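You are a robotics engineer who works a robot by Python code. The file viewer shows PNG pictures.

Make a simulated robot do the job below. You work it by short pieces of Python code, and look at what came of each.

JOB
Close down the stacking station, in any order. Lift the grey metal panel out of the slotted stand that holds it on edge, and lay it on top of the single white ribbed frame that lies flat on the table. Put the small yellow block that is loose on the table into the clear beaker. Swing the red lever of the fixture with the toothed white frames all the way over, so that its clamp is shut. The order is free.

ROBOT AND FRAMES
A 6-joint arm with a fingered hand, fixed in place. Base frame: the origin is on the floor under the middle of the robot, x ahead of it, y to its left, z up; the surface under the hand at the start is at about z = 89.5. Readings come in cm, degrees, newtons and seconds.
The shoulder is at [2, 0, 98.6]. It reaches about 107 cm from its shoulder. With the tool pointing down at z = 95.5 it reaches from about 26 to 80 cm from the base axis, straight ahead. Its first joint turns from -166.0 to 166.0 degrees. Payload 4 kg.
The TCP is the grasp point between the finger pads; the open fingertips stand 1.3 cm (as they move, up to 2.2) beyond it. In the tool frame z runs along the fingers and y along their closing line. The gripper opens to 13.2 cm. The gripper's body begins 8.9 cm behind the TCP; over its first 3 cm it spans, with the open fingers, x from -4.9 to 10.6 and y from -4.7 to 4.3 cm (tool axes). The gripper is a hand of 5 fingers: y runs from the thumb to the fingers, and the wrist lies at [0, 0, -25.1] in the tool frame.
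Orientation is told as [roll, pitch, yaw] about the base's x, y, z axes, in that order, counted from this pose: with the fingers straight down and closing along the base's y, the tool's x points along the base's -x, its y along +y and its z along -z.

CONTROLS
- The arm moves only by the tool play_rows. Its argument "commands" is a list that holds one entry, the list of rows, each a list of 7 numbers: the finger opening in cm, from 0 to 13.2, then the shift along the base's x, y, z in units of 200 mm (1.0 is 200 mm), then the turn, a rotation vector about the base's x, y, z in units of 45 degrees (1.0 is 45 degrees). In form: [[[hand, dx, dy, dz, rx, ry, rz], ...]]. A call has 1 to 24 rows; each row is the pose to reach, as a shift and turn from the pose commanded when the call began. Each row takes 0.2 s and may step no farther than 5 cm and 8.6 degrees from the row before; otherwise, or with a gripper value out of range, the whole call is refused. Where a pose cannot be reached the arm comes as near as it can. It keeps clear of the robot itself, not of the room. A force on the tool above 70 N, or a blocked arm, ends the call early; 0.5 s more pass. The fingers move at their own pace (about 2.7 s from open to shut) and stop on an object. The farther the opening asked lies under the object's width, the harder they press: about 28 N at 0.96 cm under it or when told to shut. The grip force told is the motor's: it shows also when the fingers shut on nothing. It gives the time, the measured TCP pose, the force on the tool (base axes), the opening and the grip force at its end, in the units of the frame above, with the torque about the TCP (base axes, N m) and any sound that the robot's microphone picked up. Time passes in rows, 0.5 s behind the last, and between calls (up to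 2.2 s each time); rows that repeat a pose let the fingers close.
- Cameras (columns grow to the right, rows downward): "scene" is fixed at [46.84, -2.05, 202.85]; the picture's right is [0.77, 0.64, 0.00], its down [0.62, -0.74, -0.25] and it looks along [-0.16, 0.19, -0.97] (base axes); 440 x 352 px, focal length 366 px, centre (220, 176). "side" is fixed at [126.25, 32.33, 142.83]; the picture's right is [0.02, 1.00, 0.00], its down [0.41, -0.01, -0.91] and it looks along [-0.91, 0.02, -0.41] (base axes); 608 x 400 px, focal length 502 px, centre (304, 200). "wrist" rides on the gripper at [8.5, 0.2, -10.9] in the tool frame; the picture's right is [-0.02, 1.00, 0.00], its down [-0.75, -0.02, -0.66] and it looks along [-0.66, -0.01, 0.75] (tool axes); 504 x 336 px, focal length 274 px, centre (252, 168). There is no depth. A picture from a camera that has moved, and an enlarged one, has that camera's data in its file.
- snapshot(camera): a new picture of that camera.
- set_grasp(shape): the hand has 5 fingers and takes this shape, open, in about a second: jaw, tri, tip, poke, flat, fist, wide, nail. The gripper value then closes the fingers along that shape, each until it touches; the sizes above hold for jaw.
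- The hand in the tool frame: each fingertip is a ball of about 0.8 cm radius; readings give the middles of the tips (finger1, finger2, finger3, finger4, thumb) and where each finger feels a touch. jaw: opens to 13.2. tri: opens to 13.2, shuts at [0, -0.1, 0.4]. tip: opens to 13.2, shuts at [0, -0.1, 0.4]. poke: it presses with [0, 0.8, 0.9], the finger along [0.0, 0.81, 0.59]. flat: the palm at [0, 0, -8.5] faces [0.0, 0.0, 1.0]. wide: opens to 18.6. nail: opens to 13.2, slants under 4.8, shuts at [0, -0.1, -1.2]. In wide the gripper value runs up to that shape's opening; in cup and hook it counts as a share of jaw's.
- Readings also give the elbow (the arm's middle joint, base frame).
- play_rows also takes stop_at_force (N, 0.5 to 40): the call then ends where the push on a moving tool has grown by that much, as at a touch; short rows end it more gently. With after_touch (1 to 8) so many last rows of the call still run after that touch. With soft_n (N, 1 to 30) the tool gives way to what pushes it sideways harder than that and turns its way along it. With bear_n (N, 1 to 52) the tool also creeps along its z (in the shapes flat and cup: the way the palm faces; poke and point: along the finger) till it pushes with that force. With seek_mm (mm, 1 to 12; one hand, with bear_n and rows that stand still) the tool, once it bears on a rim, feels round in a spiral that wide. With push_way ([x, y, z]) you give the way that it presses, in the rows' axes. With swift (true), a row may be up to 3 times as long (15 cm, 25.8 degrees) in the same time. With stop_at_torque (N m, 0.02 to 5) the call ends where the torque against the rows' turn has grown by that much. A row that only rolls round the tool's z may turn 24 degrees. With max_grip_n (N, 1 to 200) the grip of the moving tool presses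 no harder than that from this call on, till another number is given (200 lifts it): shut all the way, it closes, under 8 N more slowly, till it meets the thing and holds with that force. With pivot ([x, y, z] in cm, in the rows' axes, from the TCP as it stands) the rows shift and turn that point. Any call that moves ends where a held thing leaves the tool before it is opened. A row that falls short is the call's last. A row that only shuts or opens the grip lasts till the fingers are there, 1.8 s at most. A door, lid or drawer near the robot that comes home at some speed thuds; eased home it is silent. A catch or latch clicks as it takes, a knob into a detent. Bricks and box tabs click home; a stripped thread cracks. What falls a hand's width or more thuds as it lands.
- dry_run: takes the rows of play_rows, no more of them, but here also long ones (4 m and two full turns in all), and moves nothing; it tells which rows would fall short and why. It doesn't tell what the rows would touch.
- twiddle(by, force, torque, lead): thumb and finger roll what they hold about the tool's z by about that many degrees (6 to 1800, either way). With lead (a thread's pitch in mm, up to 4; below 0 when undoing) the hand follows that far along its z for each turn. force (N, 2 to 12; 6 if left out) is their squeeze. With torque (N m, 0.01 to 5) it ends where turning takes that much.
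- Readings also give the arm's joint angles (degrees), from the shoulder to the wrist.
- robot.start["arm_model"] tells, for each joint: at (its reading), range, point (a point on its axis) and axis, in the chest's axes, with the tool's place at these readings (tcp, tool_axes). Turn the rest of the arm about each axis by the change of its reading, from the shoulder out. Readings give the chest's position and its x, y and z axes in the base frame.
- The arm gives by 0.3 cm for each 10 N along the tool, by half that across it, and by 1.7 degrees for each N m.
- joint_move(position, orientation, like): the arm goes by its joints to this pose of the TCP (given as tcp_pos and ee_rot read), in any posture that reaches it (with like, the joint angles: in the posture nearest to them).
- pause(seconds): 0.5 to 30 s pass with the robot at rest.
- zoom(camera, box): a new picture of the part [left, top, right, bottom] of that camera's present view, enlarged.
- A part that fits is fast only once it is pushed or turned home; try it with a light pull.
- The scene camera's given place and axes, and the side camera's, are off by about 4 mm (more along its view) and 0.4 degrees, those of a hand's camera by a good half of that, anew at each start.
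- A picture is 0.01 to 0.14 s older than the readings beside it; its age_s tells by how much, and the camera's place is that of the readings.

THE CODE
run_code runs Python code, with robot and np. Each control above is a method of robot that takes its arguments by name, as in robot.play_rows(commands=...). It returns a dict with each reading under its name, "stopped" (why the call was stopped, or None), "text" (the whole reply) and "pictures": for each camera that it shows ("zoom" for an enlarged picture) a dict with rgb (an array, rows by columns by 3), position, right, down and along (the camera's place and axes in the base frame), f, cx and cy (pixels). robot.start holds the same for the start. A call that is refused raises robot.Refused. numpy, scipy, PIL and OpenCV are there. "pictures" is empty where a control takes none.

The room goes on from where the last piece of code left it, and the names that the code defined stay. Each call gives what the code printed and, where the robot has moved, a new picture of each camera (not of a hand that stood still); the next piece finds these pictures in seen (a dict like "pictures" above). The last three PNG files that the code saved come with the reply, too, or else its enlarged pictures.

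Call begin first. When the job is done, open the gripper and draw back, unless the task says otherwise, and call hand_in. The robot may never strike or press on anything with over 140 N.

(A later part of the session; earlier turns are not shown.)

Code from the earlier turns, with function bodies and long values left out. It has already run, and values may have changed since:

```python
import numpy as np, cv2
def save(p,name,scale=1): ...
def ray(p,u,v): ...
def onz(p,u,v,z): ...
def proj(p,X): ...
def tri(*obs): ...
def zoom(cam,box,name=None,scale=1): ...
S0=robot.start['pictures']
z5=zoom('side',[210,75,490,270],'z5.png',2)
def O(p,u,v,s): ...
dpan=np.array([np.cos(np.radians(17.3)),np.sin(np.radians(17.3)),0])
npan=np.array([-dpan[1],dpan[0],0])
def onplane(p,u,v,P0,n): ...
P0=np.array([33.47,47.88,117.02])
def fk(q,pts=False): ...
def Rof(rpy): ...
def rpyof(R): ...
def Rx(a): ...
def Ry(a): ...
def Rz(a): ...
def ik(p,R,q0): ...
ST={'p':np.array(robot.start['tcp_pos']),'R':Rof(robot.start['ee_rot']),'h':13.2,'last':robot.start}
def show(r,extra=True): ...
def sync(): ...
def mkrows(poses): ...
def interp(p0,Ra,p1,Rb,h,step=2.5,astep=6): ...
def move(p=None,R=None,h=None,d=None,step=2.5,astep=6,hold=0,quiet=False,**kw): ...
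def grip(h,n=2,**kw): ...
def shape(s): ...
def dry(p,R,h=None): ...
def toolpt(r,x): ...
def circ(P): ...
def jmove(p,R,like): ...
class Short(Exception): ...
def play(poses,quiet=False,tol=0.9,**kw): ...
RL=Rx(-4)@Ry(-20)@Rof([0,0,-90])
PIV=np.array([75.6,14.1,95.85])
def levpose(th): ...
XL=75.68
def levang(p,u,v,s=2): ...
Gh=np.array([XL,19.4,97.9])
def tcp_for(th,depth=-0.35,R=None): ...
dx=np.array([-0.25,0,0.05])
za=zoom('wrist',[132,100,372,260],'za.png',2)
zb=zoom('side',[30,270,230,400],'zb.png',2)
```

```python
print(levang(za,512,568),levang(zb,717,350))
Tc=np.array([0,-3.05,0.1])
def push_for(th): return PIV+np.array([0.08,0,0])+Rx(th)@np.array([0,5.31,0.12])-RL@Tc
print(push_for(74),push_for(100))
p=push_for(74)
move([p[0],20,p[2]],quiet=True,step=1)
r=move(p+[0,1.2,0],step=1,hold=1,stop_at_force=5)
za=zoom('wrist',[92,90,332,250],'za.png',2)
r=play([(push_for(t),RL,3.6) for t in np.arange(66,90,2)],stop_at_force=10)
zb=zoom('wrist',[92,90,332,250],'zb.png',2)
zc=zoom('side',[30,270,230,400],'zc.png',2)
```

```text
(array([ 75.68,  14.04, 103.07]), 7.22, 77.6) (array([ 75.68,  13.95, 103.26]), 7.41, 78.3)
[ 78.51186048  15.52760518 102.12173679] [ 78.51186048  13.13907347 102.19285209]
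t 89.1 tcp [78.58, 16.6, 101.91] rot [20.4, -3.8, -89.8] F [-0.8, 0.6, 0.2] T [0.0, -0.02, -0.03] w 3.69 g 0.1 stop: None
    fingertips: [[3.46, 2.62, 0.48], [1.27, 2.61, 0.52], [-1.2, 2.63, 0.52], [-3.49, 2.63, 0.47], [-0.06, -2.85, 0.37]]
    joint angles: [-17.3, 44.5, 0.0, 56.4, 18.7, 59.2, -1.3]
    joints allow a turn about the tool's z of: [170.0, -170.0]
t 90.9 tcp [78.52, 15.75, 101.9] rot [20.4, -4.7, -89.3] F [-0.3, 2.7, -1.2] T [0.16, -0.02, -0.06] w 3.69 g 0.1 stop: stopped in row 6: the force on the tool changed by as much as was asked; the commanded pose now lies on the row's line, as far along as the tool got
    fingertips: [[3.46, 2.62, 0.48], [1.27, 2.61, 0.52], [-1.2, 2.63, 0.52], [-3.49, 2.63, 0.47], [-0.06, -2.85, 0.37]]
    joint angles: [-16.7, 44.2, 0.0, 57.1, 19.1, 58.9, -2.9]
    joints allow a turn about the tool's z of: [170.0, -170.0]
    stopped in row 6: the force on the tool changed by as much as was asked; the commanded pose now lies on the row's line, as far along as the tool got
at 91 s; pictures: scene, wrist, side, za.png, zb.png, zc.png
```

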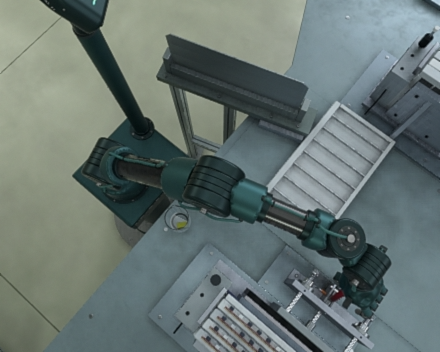

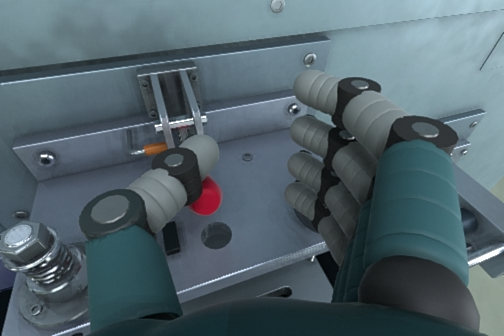

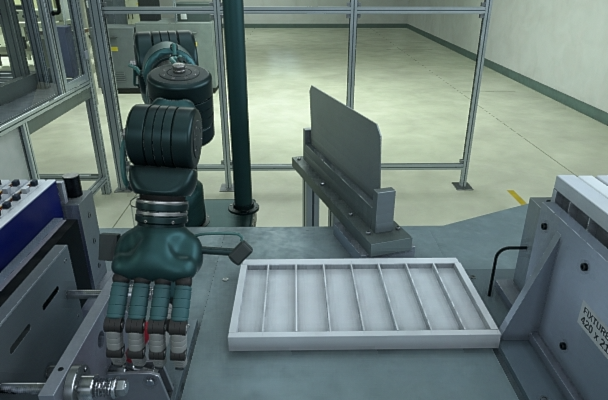

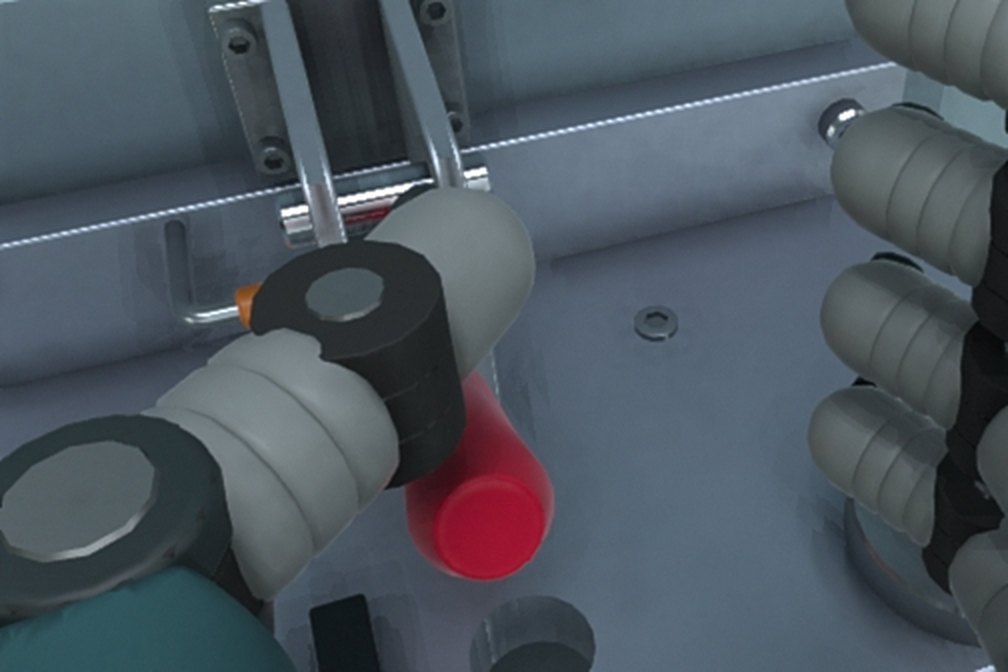

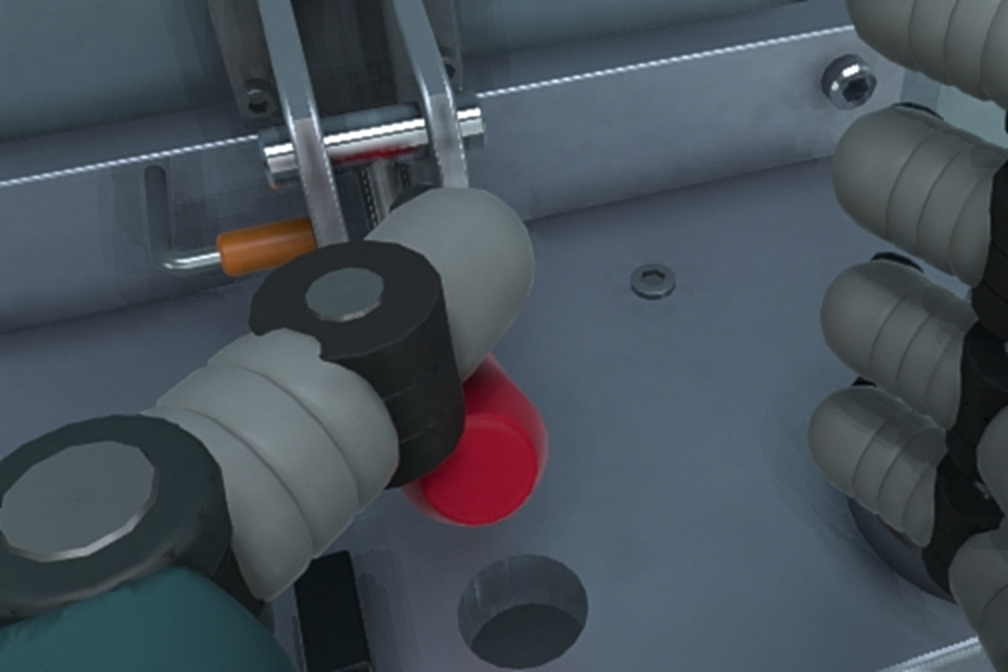

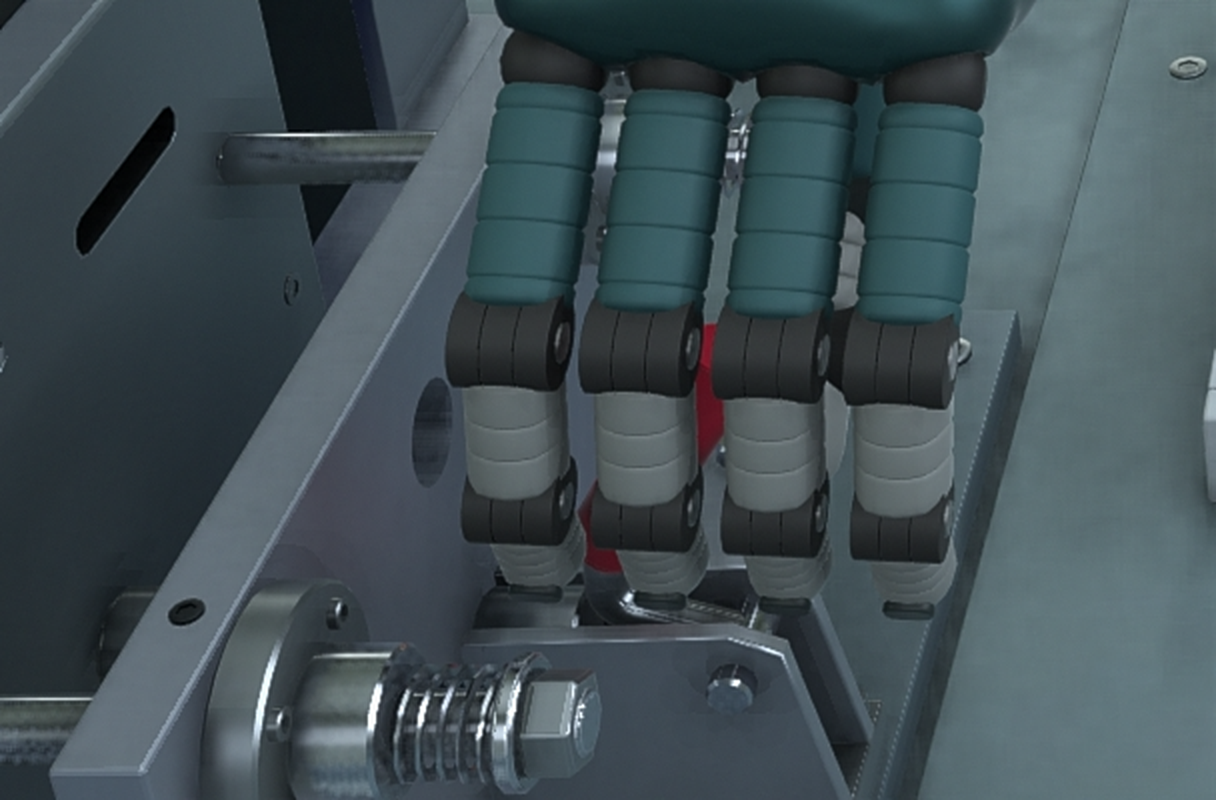

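```python
base=zc
for k in range(4):
    r=move(d=[0,-0.2,0],step=0.1,hold=2,quiet=True,stop_at_force=25)
    print(r['tcp_pos'],r['ee_rot'],r.get('mean force'),r['ft_torque'],[l for l in r['text'].split('\n') if 'sound' in l or 'heard' in l or 'click' in l])
    if r['stopped'] or np.linalg.norm(r['contact_force'])>24: break
zb=zoom('wrist',[92,90,332,250],'zb.png',2)
zc=zoom('side',[30,270,230,400],'zc.png',2)
```

```text
[78.54, 15.56, 102.0] [20.3, -4.4, -89.5] [-0.84, 7.79, -2.28] [0.5, 0.01, -0.28] []
[78.57, 15.39, 102.09] [20.2, -3.7, -90.1] [-1.21, 15.87, -2.12] [0.91, -0.03, -0.62] []
[78.47, 15.3, 102.05] [20.1, -3.1, -90.5] [-1.76, 21.71, -1.99] [1.23, -0.02, -0.79] []
[78.5, 15.35, 101.92] [20.2, -2.8, -90.8] [-0.87, 26.94, -4.32] [1.48, -0.1, -1.03] []
at 95 s; pictures: scene, wrist, side, zb.png, zc.png
```

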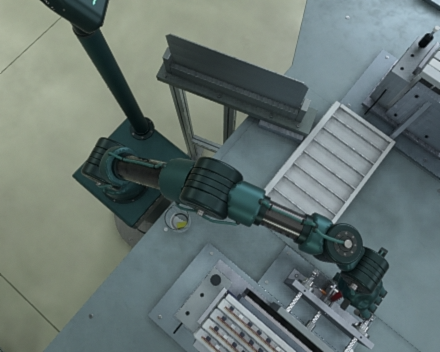

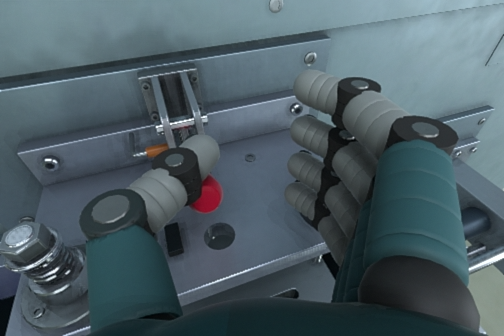

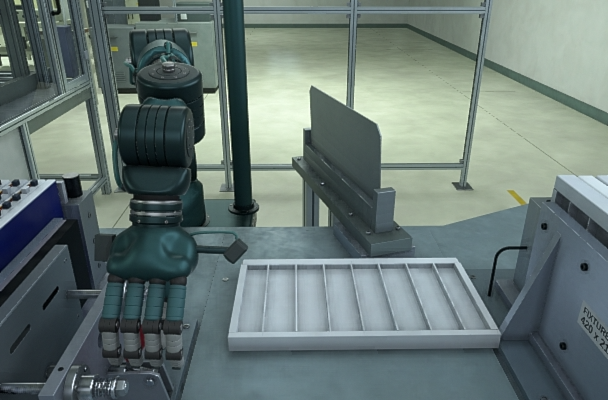

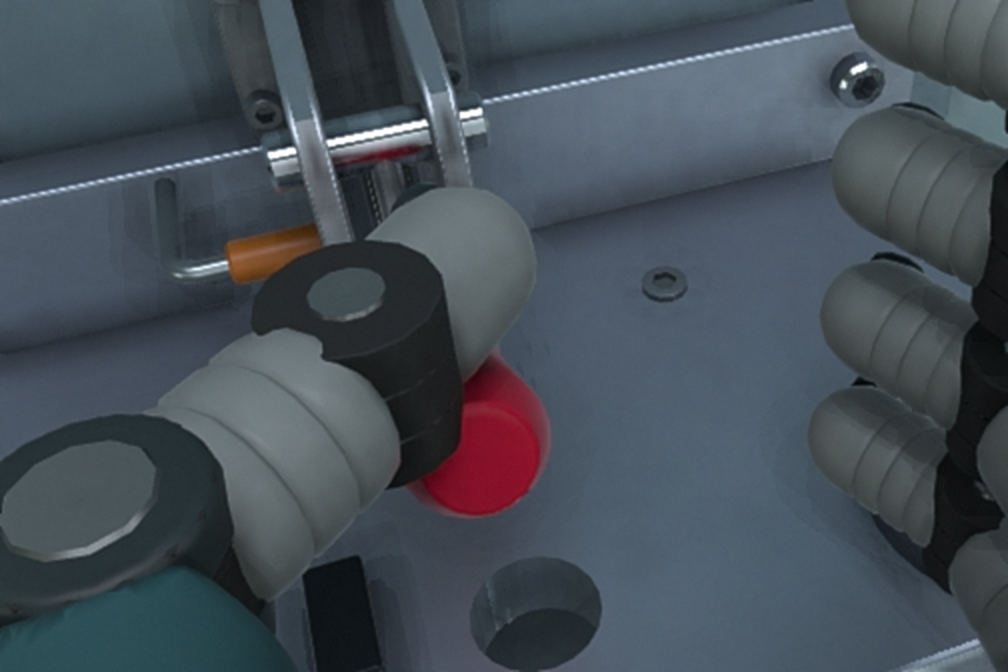

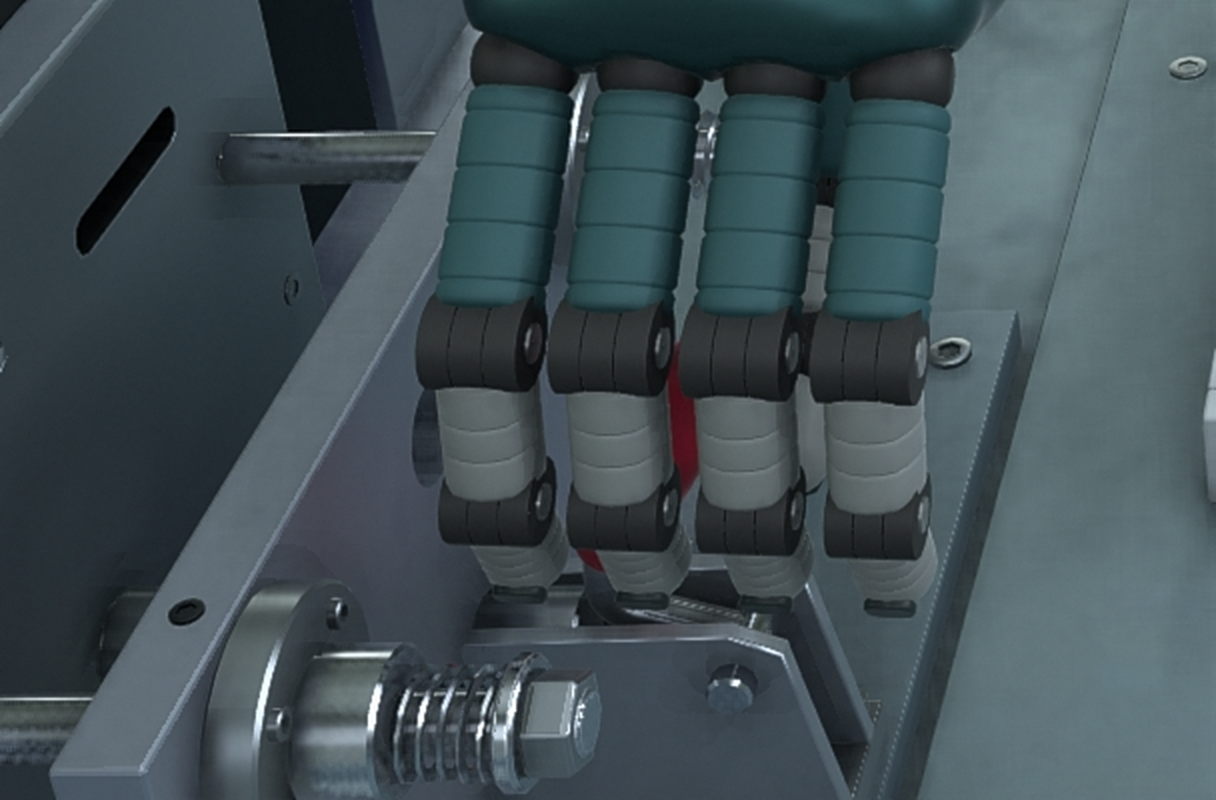

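```python
def tpiv(r):
    F=np.array(r.get('mean force') or r['contact_force']);d=(np.array(r['tcp_pos'])-PIV)/100
    return round(float(r['ft_torque'][0]+np.cross(d,F)[0]),2)
print(r['text'])
r=move(d=[0,1.2,0],step=0.4,hold=1)
r=move(d=[0,5,0],step=1.5,hold=1)
zc=zoom('side',[30,270,230,400],'zc.png',2)
zd=zoom('side',[105,330,185,382.6],'zd.png',2)
```

```text
time_s: 95.2
tcp_pos: [78.5, 15.35, 101.92]
ee_rot: [20.2, -2.8, -90.8]
contact_force: [-0.6, 27.8, -4.7]
mean force: [-0.87, 26.94, -4.32]
ft_torque: [1.48, -0.1, -1.03]
width: 3.67
grasp_force: 0.0
shape: jaw
fingertips: [[3.46, 2.62, 0.48], [1.27, 2.61, 0.52], [-1.2, 2.63, 0.52], [-3.49, 2.63, 0.47], [0.04, -2.96, 0.3]]
touch: [-, -, -, -, [-0.83, -3.13, -0.96]]
joint angles: [-15.5, 43.6, 0.0, 58.0, 15.5, 58.6, 1.2]
elbow: [35.01, 9.21, 128.66]
joints allow a turn about the tool's z of: [170.0, -170.0]
chest position: [0.02, -0.13, 98.59]
chest axes: [[1.0, 0.0, 0.0], [0.0, 1.0, -0.0001], [0.0, 0.0001, 1.0]]
t 96.3 tcp [78.43, 15.84, 101.84] rot [20.2, -5.0, -89.1] F [0.9, -0.4, -0.2] T [0.02, -0.07, 0.03] w 3.58 g 0.1 stop: None
    fingertips: [[3.46, 2.62, 0.48], [1.27, 2.61, 0.52], [-1.2, 2.63, 0.52], [-3.49, 2.63, 0.47], [-0.04, -2.78, 0.31]]
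    joint angles: [-17.0, 44.4, 0.0, 56.9, 19.8, 58.9, -3.4]
    joints allow a turn about the tool's z of: [170.0, -170.0]
t 97.6 tcp [78.55, 20.81, 101.89] rot [20.2, -5.1, -89.1] F [-0.3, 0.3, 0.0] T [-0.02, 0.0, 0.01] w 3.5 g 0.2 stop: None
    fingertips: [[3.46, 2.62, 0.48], [1.27, 2.61, 0.52], [-1.2, 2.63, 0.52], [-3.49, 2.63, 0.47], [-0.04, -2.78, 0.31]]
    joint angles: [-21.5, 47.6, 0.0, 50.3, 25.4, 62.3, -4.8]
    joints allow a turn about the tool's z of: [170.0, -160.0]
at 98 s; pictures: scene, wrist, side, zc.png, zd.png
```

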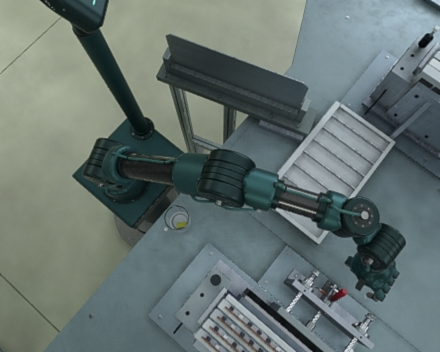

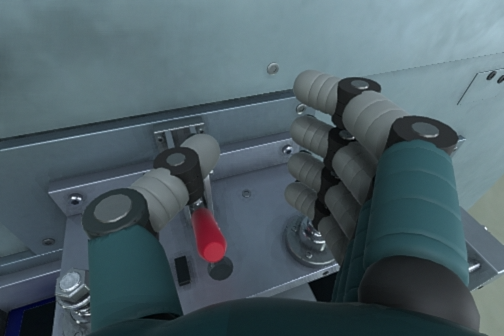

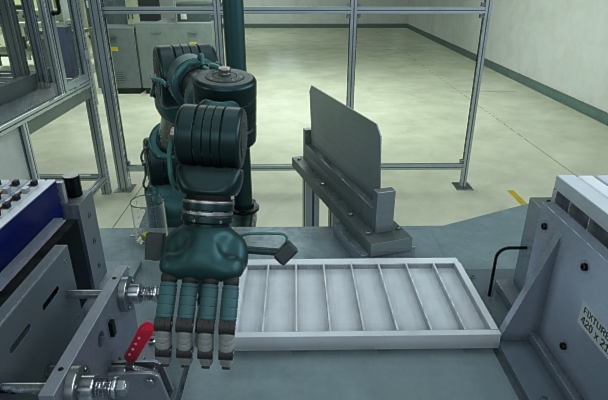

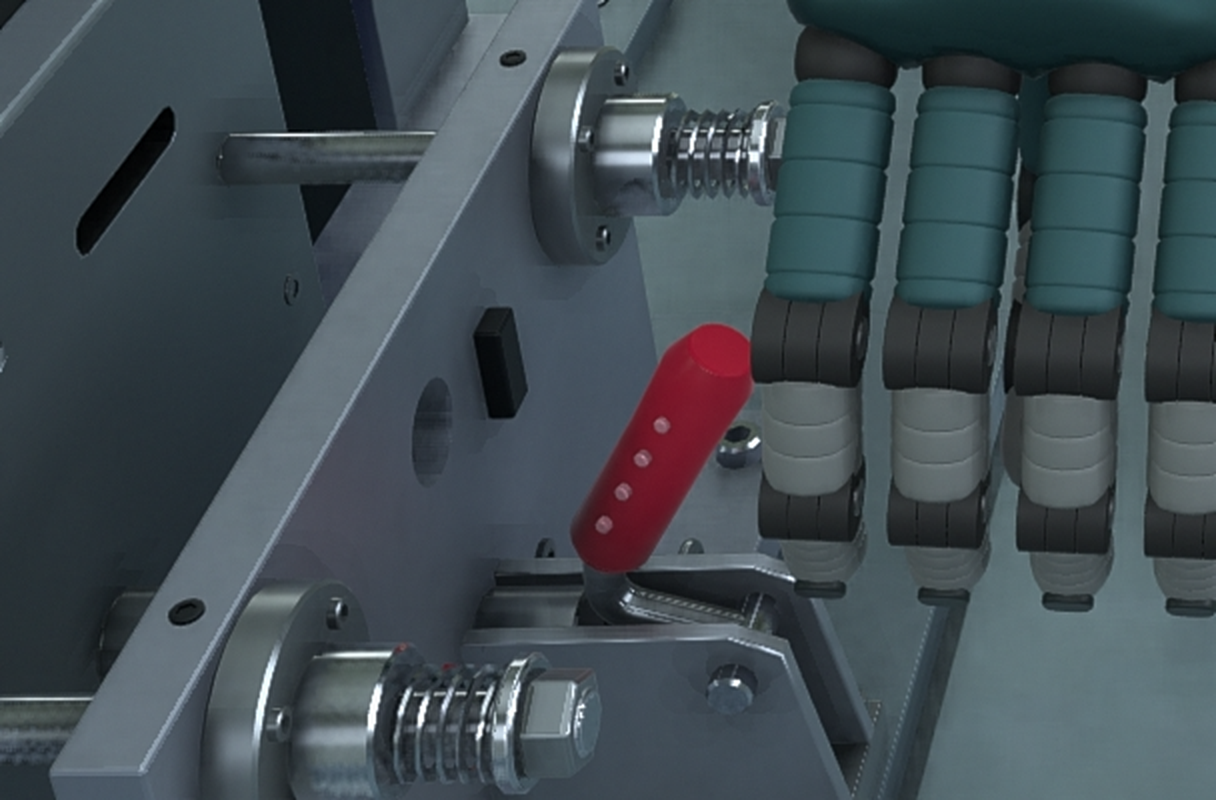

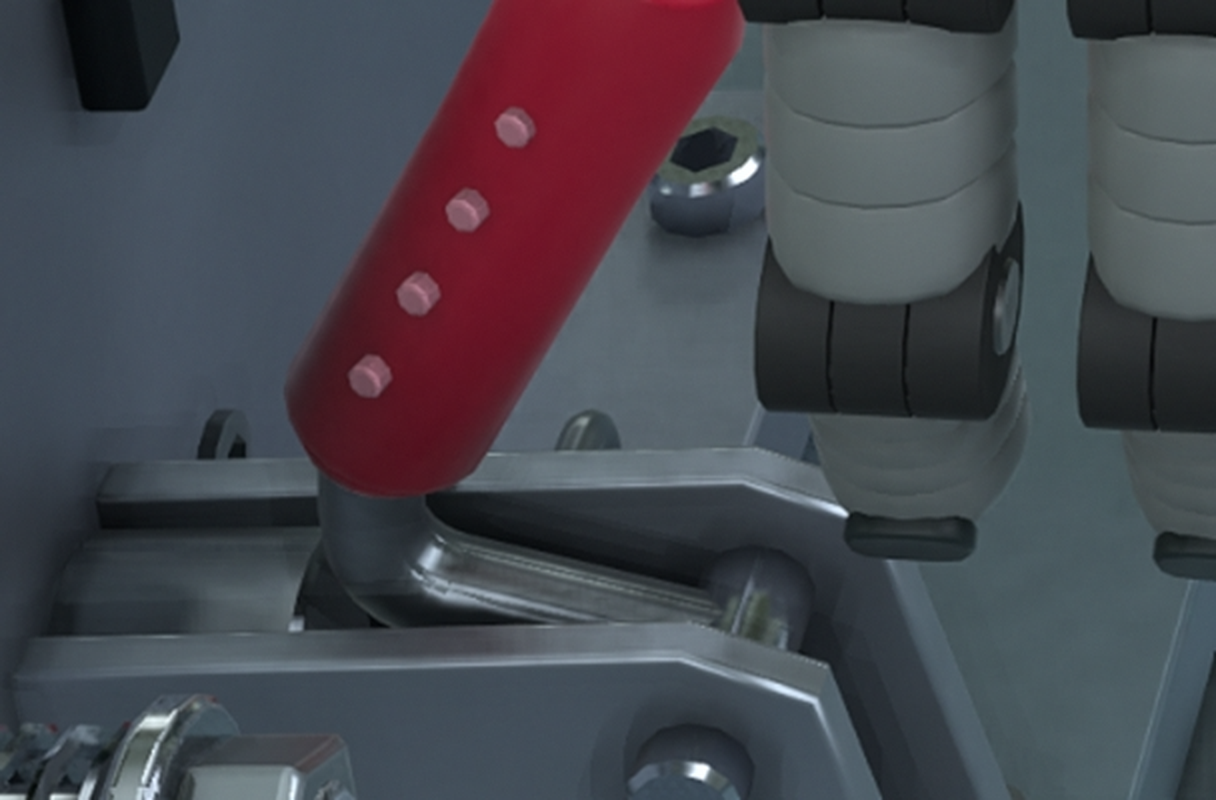

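```python
move([78.35,17,101.9],RL,step=1.5,quiet=True)
r=move([78.35,15.75,101.9],step=0.3,hold=2,stop_at_force=6)
pb,Rb=ST['p'].copy(),ST['R'].copy()
for a in (1.5,3,4.5,6,7.5):
    r=play([(PIV+Rx(a)@(pb-PIV),Rx(a)@Rb,3.6)]*4,quiet=True,stop_at_force=20)
    print(a,r['tcp_pos'],r['ee_rot'],r.get('mean force'),r['ft_torque'],'Tpiv',tpiv(r),r.get('touch'))
    if r['stopped'] or np.linalg.norm(r['contact_force'])>24: break
zc=zoom('side',[30,270,230,400],'zc.png',2)
```

```text
t 100.1 tcp [78.38, 15.49, 101.88] rot [19.6, -4.3, -89.7] F [-1.1, 1.4, 0.5] T [0.06, -0.01, -0.02] w 3.5 g 0.0 stop: None
    mean force: [-0.5, 1.41, 0.08]
    fingertips: [[3.46, 2.62, 0.48], [1.27, 2.61, 0.52], [-1.2, 2.63, 0.52], [-3.49, 2.63, 0.47], [-0.04, -2.78, 0.31]]
    joint angles: [-16.5, 44.1, 0.0, 56.9, 18.6, 59.7, -2.2]
    joints allow a turn about the tool's z of: [170.0, -170.0]
1.5 [78.26, 15.42, 102.02] [19.6, -2.5, -89.8] [-0.97, 4.51, -0.99] [0.26, 0.0, -0.16] Tpiv -0.03 [None, None, None, None, [-0.87, -2.86, -0.91]]
3 [78.49, 15.34, 101.94] [20.0, -0.3, -90.1] [0.41, 10.65, -3.8] [0.57, -0.03, -0.32] Tpiv -0.13 [None, None, None, None, [-0.86, -3.01, -0.93]]
4.5 [78.38, 15.37, 102.07] [19.7, 1.7, -90.5] [-0.89, 14.39, -3.27] [0.83, -0.08, -0.5] Tpiv -0.11 [None, None, None, None, [-0.83, -2.95, -0.89]]
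6 [78.22, 15.32, 102.04] [19.6, 3.6, -90.6] [-1.25, 18.7, -2.44] [1.08, 0.03, -0.6] Tpiv -0.11 [None, None, None, None, [-0.82, -2.87, -0.76]]
t 105.6 tcp [78.35, 15.37, 102.17] rot [19.9, 6.7, -91.5] F [-1.7, 8.4, -0.2] T [0.47, -0.01, -0.29] w 3.58 g 0.1 stop: stopped in row 4: the force on the tool changed by as much as was asked; the commanded pose now lies on the row's line, as far along as the tool got
    mean force: [-2.67, 27.31, -1.35]
    fingertips: [[3.46, 2.62, 0.48], [1.27, 2.61, 0.52], [-1.2, 2.63, 0.52], [-3.49, 2.63, 0.47], [-0.05, -2.8, 0.31]]
    touch: [-, -, -, -, [-0.95, -2.84, -0.93]]
    joint angles: [-10.3, 41.6, 0.0, 61.6, -3.8, 55.8, 16.6]
    joints allow a turn about the tool's z of: [150.0, -180.0]
    stopped in row 4: the force on the tool changed by as much as was asked; the commanded pose now lies on the row's line, as far along as the tool got
7.5 [78.35, 15.37, 102.17] [19.9, 6.7, -91.5] [-2.67, 27.31, -1.35] [0.47, -0.01, -0.29] Tpiv -1.27 [None, None, None, None, [-0.95, -2.84, -0.93]]
at 106 s; pictures: scene, wrist, side, zc.png
```

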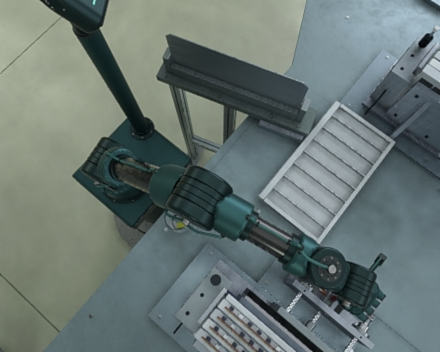

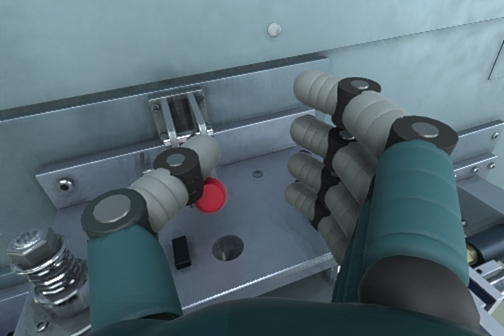

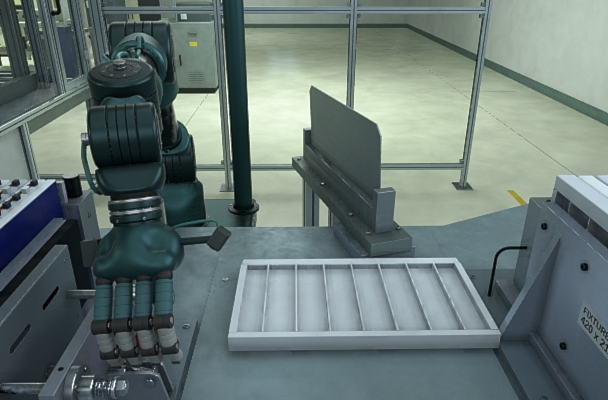

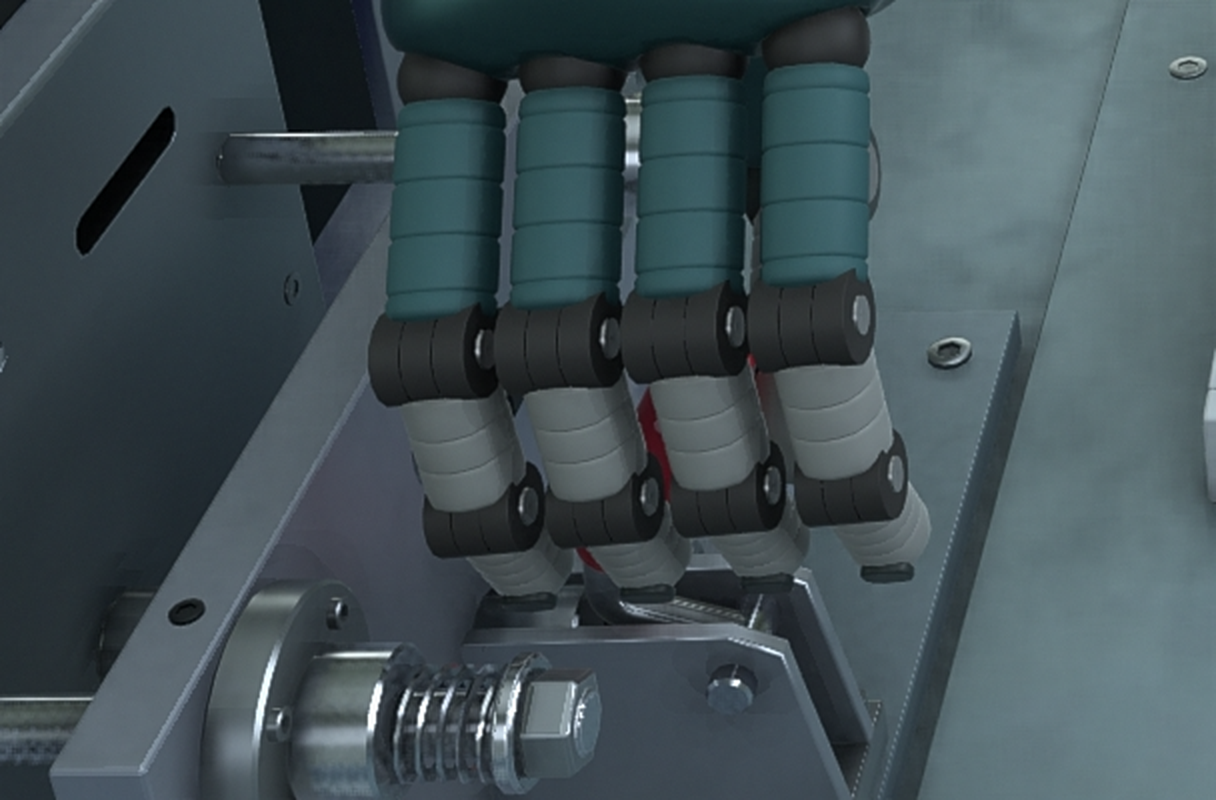

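```python
move(d=[0,1.5,0],step=0.5,quiet=True)
move([77,21,103],RL,step=1.5,quiet=True)
move([66,26,108],Ry(-20)@Rof([0,0,-90]),quiet=True)
r=move([52,26,110],Ry(-10)@Rof([0,0,-60]))
zc=zoom('side',[0,215,280,400],'zc.png',2)
zd=zoom('scene',[200,225,358,351],'zd.png',2.5)
```

```text
t 110.8 tcp [51.98, 25.83, 109.84] rot [8.6, -5.9, -59.7] F [0.3, -0.4, 0.5] T [0.0, -0.02, -0.02] w 3.62 g 0.0 stop: None
    fingertips: [[3.46, 2.62, 0.48], [1.27, 2.61, 0.52], [-1.2, 2.63, 0.52], [-3.49, 2.63, 0.47], [-0.05, -2.8, 0.31]]
    joint angles: [-32.1, 17.1, 0.0, 89.4, 14.1, 64.4, -11.9]
    joints allow a turn about the tool's z of: [180.0, -160.0]
at 111 s; pictures: scene, wrist, side, zc.png, zd.png
```

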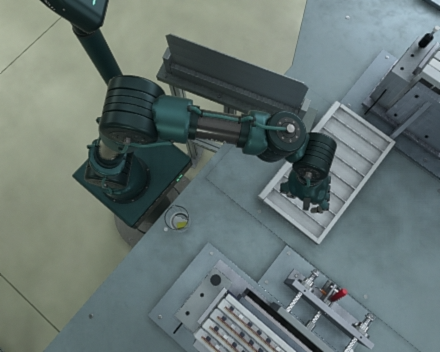

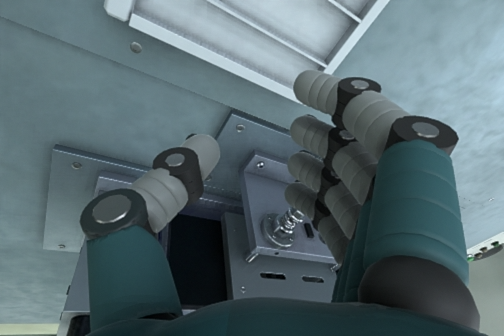

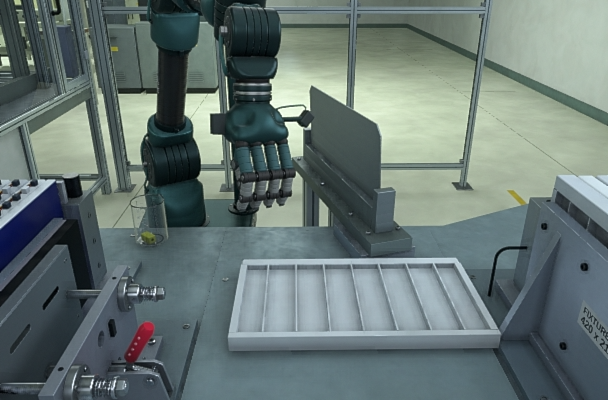

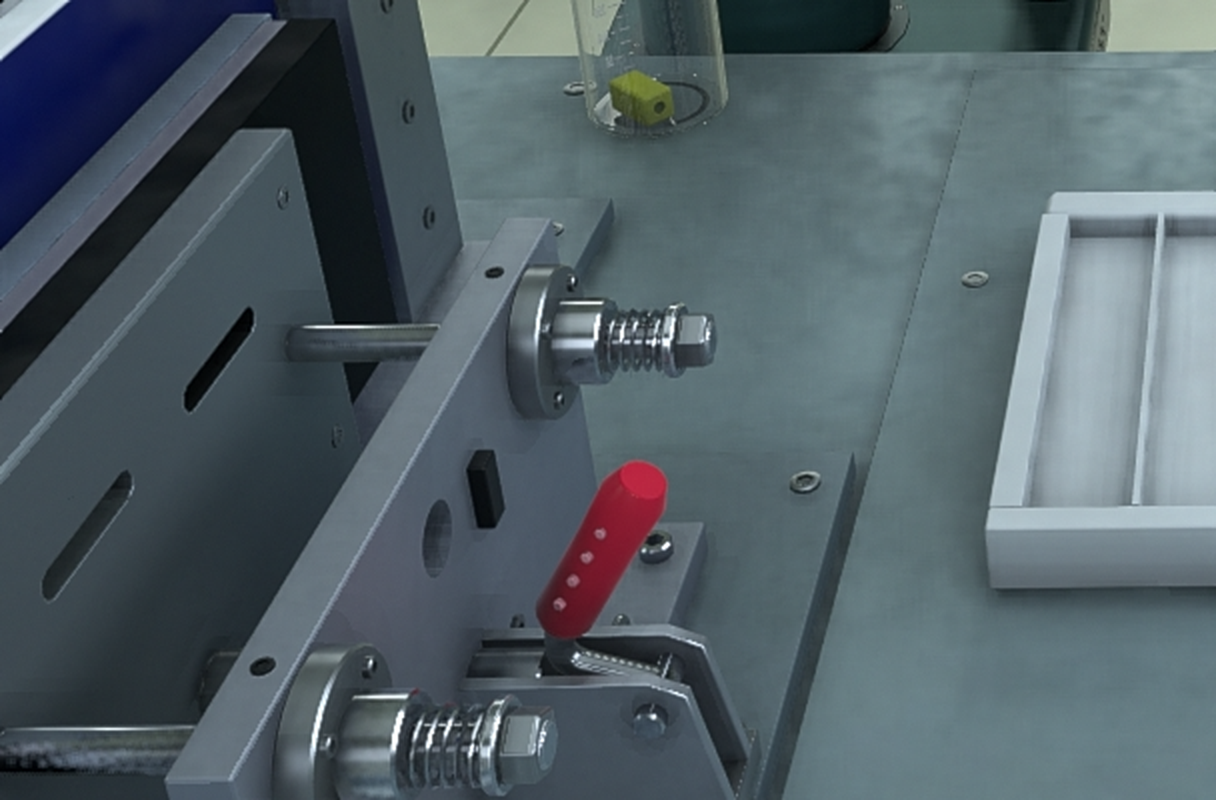

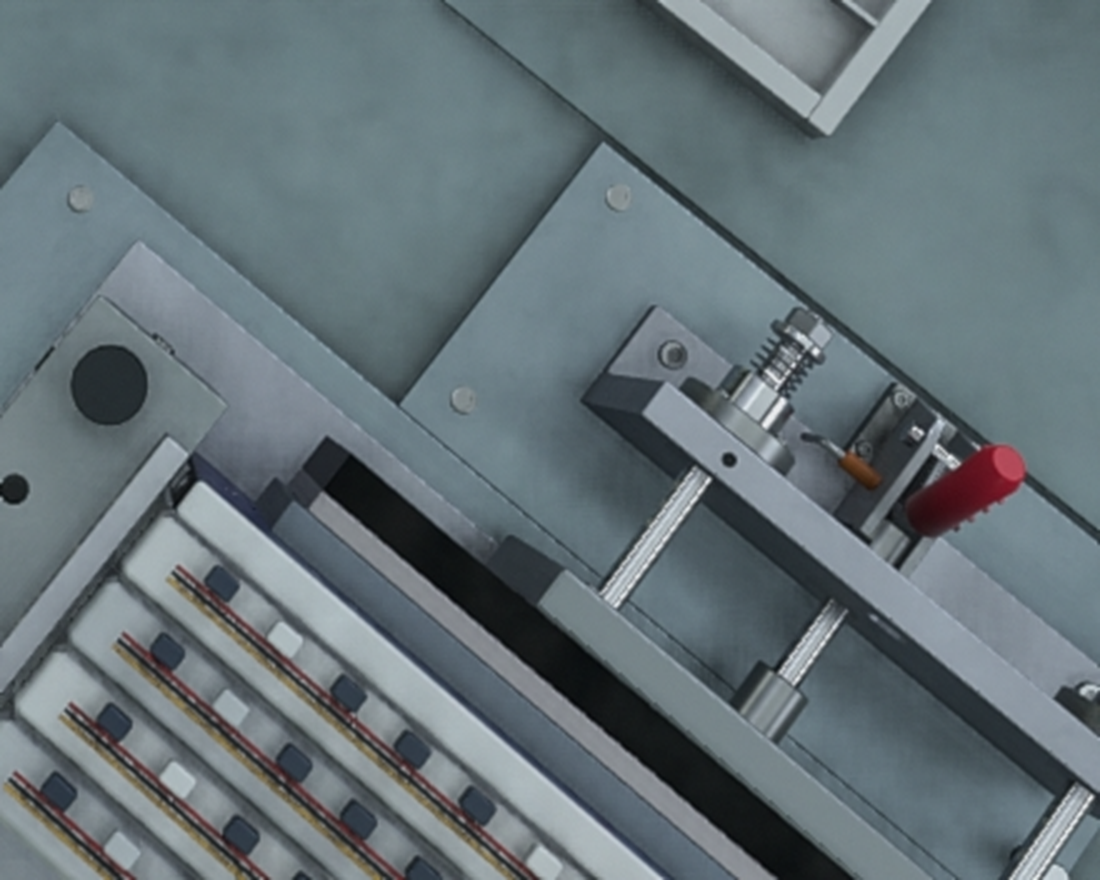

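```python
move([58,18,112],Ry(-12)@Rof([0,0,0]),quiet=True)
ze=zoom('scene',[150,10,330,154],'ze.png',2.5)
zf=zoom('side',[325,175,455,275],'zf.png',2)
zg=zoom('side',[430,250,520,360],'zg.png',2)
```

```text
at 113 s; pictures: scene, wrist, side, ze.png, zf.png, zg.png
```

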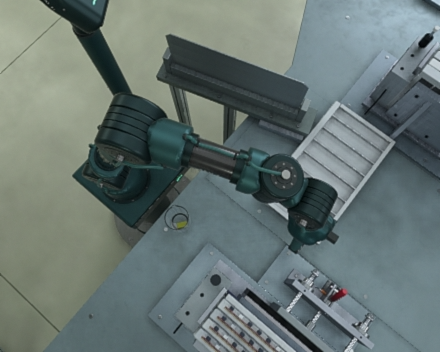

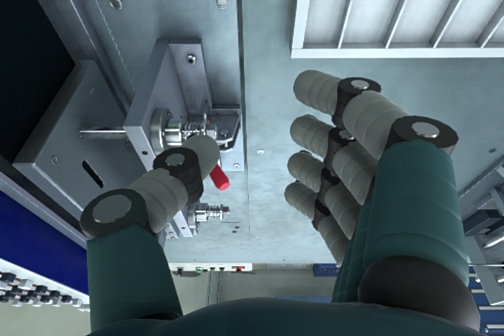

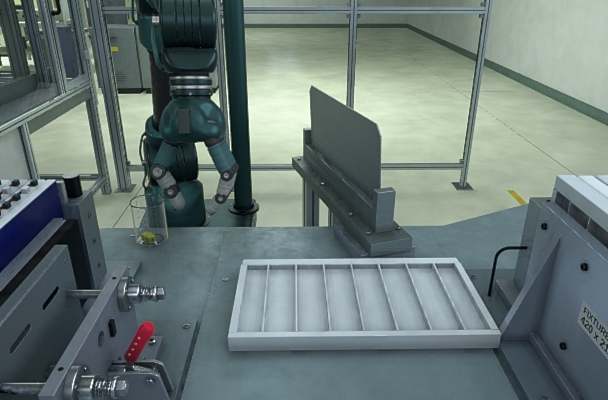

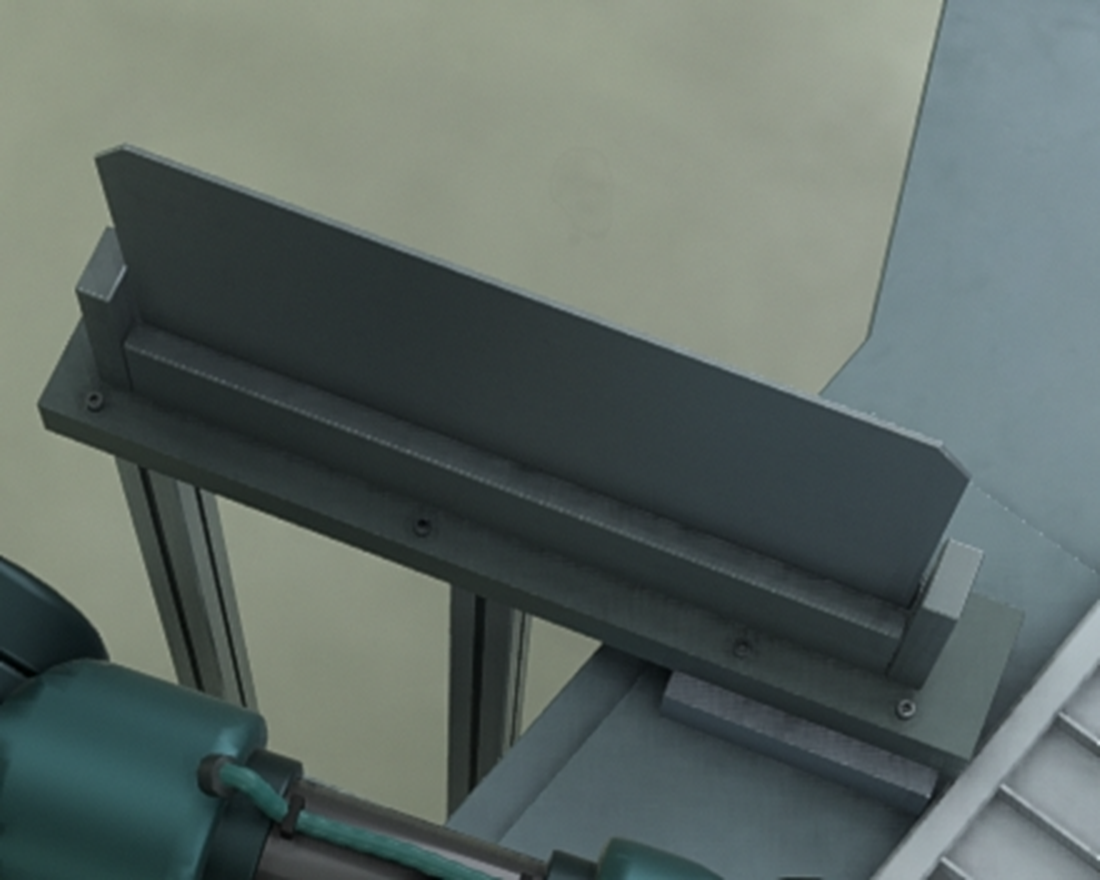

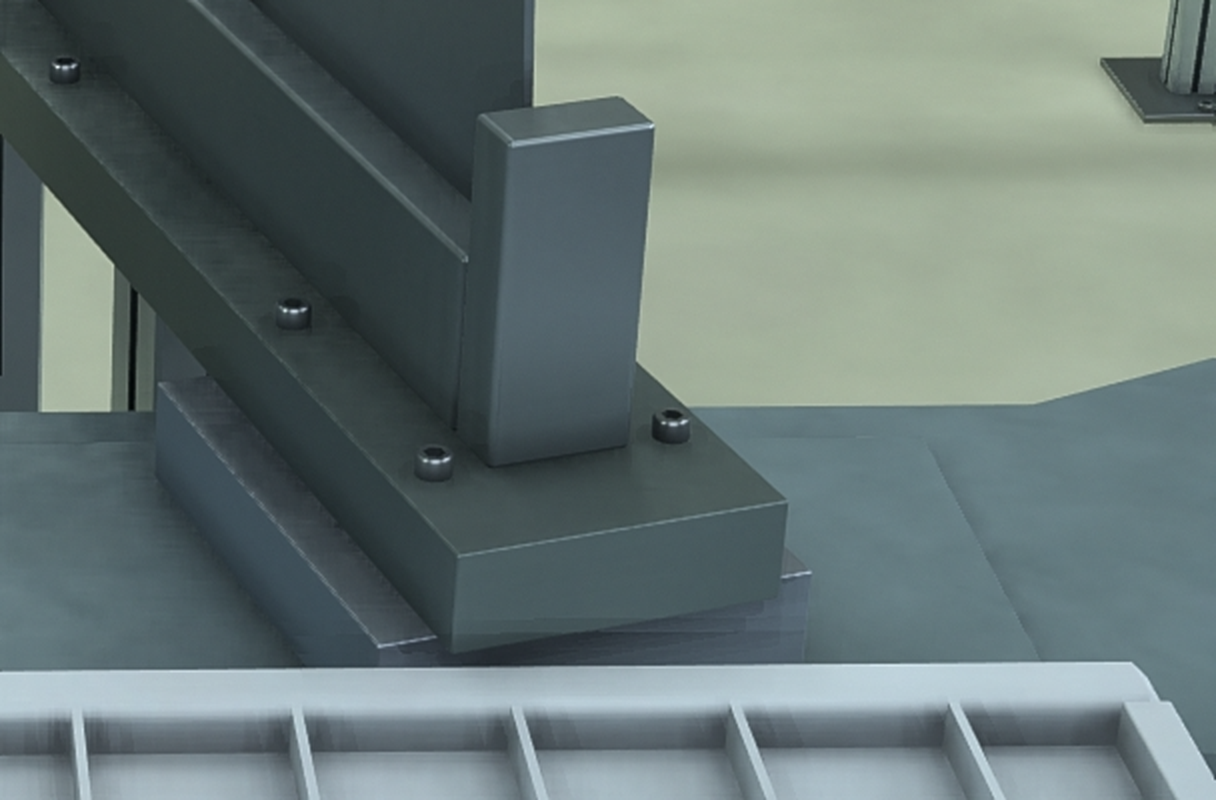

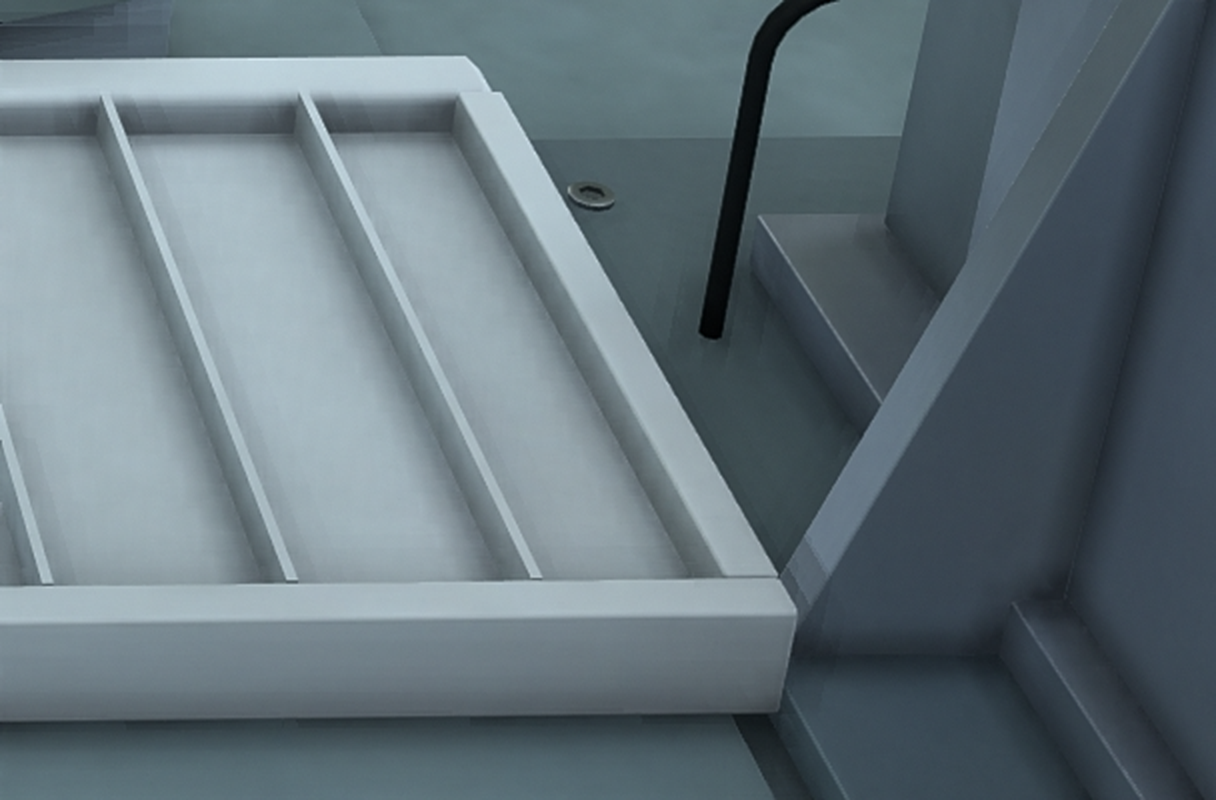

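```python
def sn(X): X=np.array(X);return np.array([(X-P0)@dpan,(X-P0)@npan,X[2]]).round(2)
for nm,a,b in [('base top corner -y',(971,758),(457,555)),('base top corner +y',(1024,609),(787,501)),('lower plate near corner',(937,771),(380,647)),('lower plate far corner',(673,670),(161,384)),
               ('jaw near corner',(898,637),(465,260)),('post',(960,620),(511,143))]:
    X,e=tri(O(ze,*a,2.5),O(zf,*b,2));print(nm,X,e,sn(X))
for uv,z in [((125,146),117.0),((96,157),115.1),((940,443),117.0),((969,477),115.1)]:
    X=onz(ze,uv[0]/2.5,uv[1]/2.5,z);print(X.round(2),sn(X))
X,e=tri(O(ze,125,146,2.5),O(z5,449,42,2));print(X,e,sn(X))
X,e=tri(O(ze,96,157,2.5),O(z5,443,70,2));print(X,e,sn(X))
# panel/jaw junction
for uv in [(150,326),(600,490),(880,590)]:
    X=onz(ze,uv[0]/2.5,uv[1]/2.5,100.8);print('junction',sn(X))
```

```text
base top corner -y [41.94 46.9  95.67] [0.21, 0.21] [ 7.8  -3.45 95.67]
base top corner +y [39.16 55.41 95.54] [0.17, 0.17] [ 7.67  5.5  95.54]
lower plate near corner [40.96 45.84 92.84] [0.8, 0.8] [ 6.54 -4.18 92.84]
lower plate far corner [26.93 41.46 93.  ] [0.78, 0.78] [-8.15 -4.18 93.  ]
jaw near corner [ 35.62  47.63 100.48] [0.11, 0.11] [  1.98  -0.88 100.48]
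post [ 37.81  48.2  104.6 ] [0.12, 0.12] [  4.24  -0.99 104.6 ]
[ -2.68  36.67 117.  ] [-3.785e+01  5.000e-02  1.170e+02]
[ -4.4   36.27 115.1 ] [-39.61   0.18 115.1 ]
[ 33.47  47.97 117.  ] [3.00e-02 8.00e-02 1.17e+02]
[ 35.1   48.57 115.1 ] [  1.76   0.17 115.1 ]
[ -2.58  36.52 117.13] [0.08, 0.08] [-37.8   -0.13 117.13]
[ -4.43  36.22 115.  ] [0.09, 0.09] [-39.65   0.14 115.  ]
junction [-39.06   0.68 100.8 ]
junction [-14.46   0.88 100.8 ]
junction [  0.33   1.11 100.8 ]
at 113 s; pictures: none, as the robot has not moved
```

```python
def track(path,q,verbose=True,every=1):
    out=[]
    for i,(p,R,*_) in enumerate(path):
        q,e=ik(np.array(p),R,q);out.append(q)
        if verbose and (i%every==0 or i==len(path)-1): print(np.round(p,1),rpyof(R).round(0),q,e)
    return out
def RT(t,yaw=90): return Ry(-t)@Rof([0,0,yaw])
Gs=-22.9
PG=P0+Gs*dpan+0.35*npan;PG[2]=115.6
RG=Rof([0,0,17.3])
way=[(PG,RG),(PG+[0,0,11],RG),(np.array([30,33,126.6]),Rof([0,0,30])),(np.array([46,34,126.6]),RT(0)),(np.array([47,36,115]),RT(0)),(np.array([47,36,115]),RT(10)),(np.array([55,39,112.5]),RT(25)),(np.array([63,39,112.5]),RT(25))]
path=[]
for a,b in zip(way[:-1],way[1:]): path+=interp(a[0],a[1],b[0],b[1],0,5,5)
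_=track(path,[-72.4,6,0,96.4,0,77.6,-34.9],every=2)
print('pole',tri(O(S0['scene'],352,322,2.5),O(S0['side'],608,520,2.5)))
```

```text
[ 11.5  41.4 119.3] [ 0.  0. 17.] [-77.1   3.3   0.   92.1   0.   84.6 -30.2] 0.0
[ 11.5  41.4 126.6] [ 0.  0. 17.] [-77.1   4.5   0.   78.9  -0.   96.6 -30.2] 0.0
[ 18.9  38.  126.6] [ 0.  0. 22.] [-66.1   3.3   0.   80.3  -0.   96.4 -46.2] 0.0
[ 26.3  34.7 126.6] [ 0.  0. 27.] [-55.1   4.3   0.   79.1  -0.   96.6 -62.3] 0.0
[ 31.2  33.1 126.6] [ 0.  0. 35.] [-48.7   6.7   0.   76.2  -0.   97.1 -75.9] 0.0
[ 33.7  33.2 126.6] [ 0.  0. 44.] [-46.5   9.1   0.   73.1  -0.   97.9 -87.3] 0.0
[ 36.2  33.4 126.6] [ 0.  0. 53.] [-44.5  11.7   0.   69.6  -0.   98.8 -98.6] 0.0
[ 38.6  33.5 126.6] [ 0.  0. 62.] [ -42.6   14.4    0.    65.7   -0.    99.9 -109.7] 0.0
[ 41.1  33.7 126.6] [ 0.  0. 72.] [ -40.9   17.4    0.    61.4   -0.   101.3 -120.6] 0.0
[ 43.5  33.8 126.6] [ 0.  0. 81.] [ -39.3   20.6    0.    56.4   -0.   103.  -131.5] 0.0
[ 46.   34.  126.6] [ 0.  0. 90.] [ -37.8   24.1    0.    50.6   -0.   105.2 -142.2] 0.0
[ 46.7  35.3 118.9] [ 0.  0. 90.] [ -38.5   22.9    0.    65.4   -0.    91.7 -141.5] 0.0
[ 47.  36. 115.] [-5.  0. 90.] [ -43.2   21.6    0.    73.8   20.7   80.3 -157.3] 0.0
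[ 49.   36.8 114.4] [-14.   0.  90.] [ -46.4   21.2    0.    76.7   30.2   70.  -163.1] 0.0
[ 53.   38.2 113.1] [-21.   0.  90.] [ -47.2   23.9    0.    76.1   33.3   61.1 -164.8] 0.0
[ 59.   39.  112.5] [-25.   0.  90.] [ -44.7   29.7    0.    68.3   35.    58.8 -169. ] 0.0
[ 63.   39.  112.5] [-25.   0.  90.] [ -42.    34.1    0.    60.8   34.9   61.  -172. ] 0.39
pole (array([-5.68, 17.15, 81.29]), [0.08, 0.08])
at 113 s; pictures: none, as the robot has not moved
```

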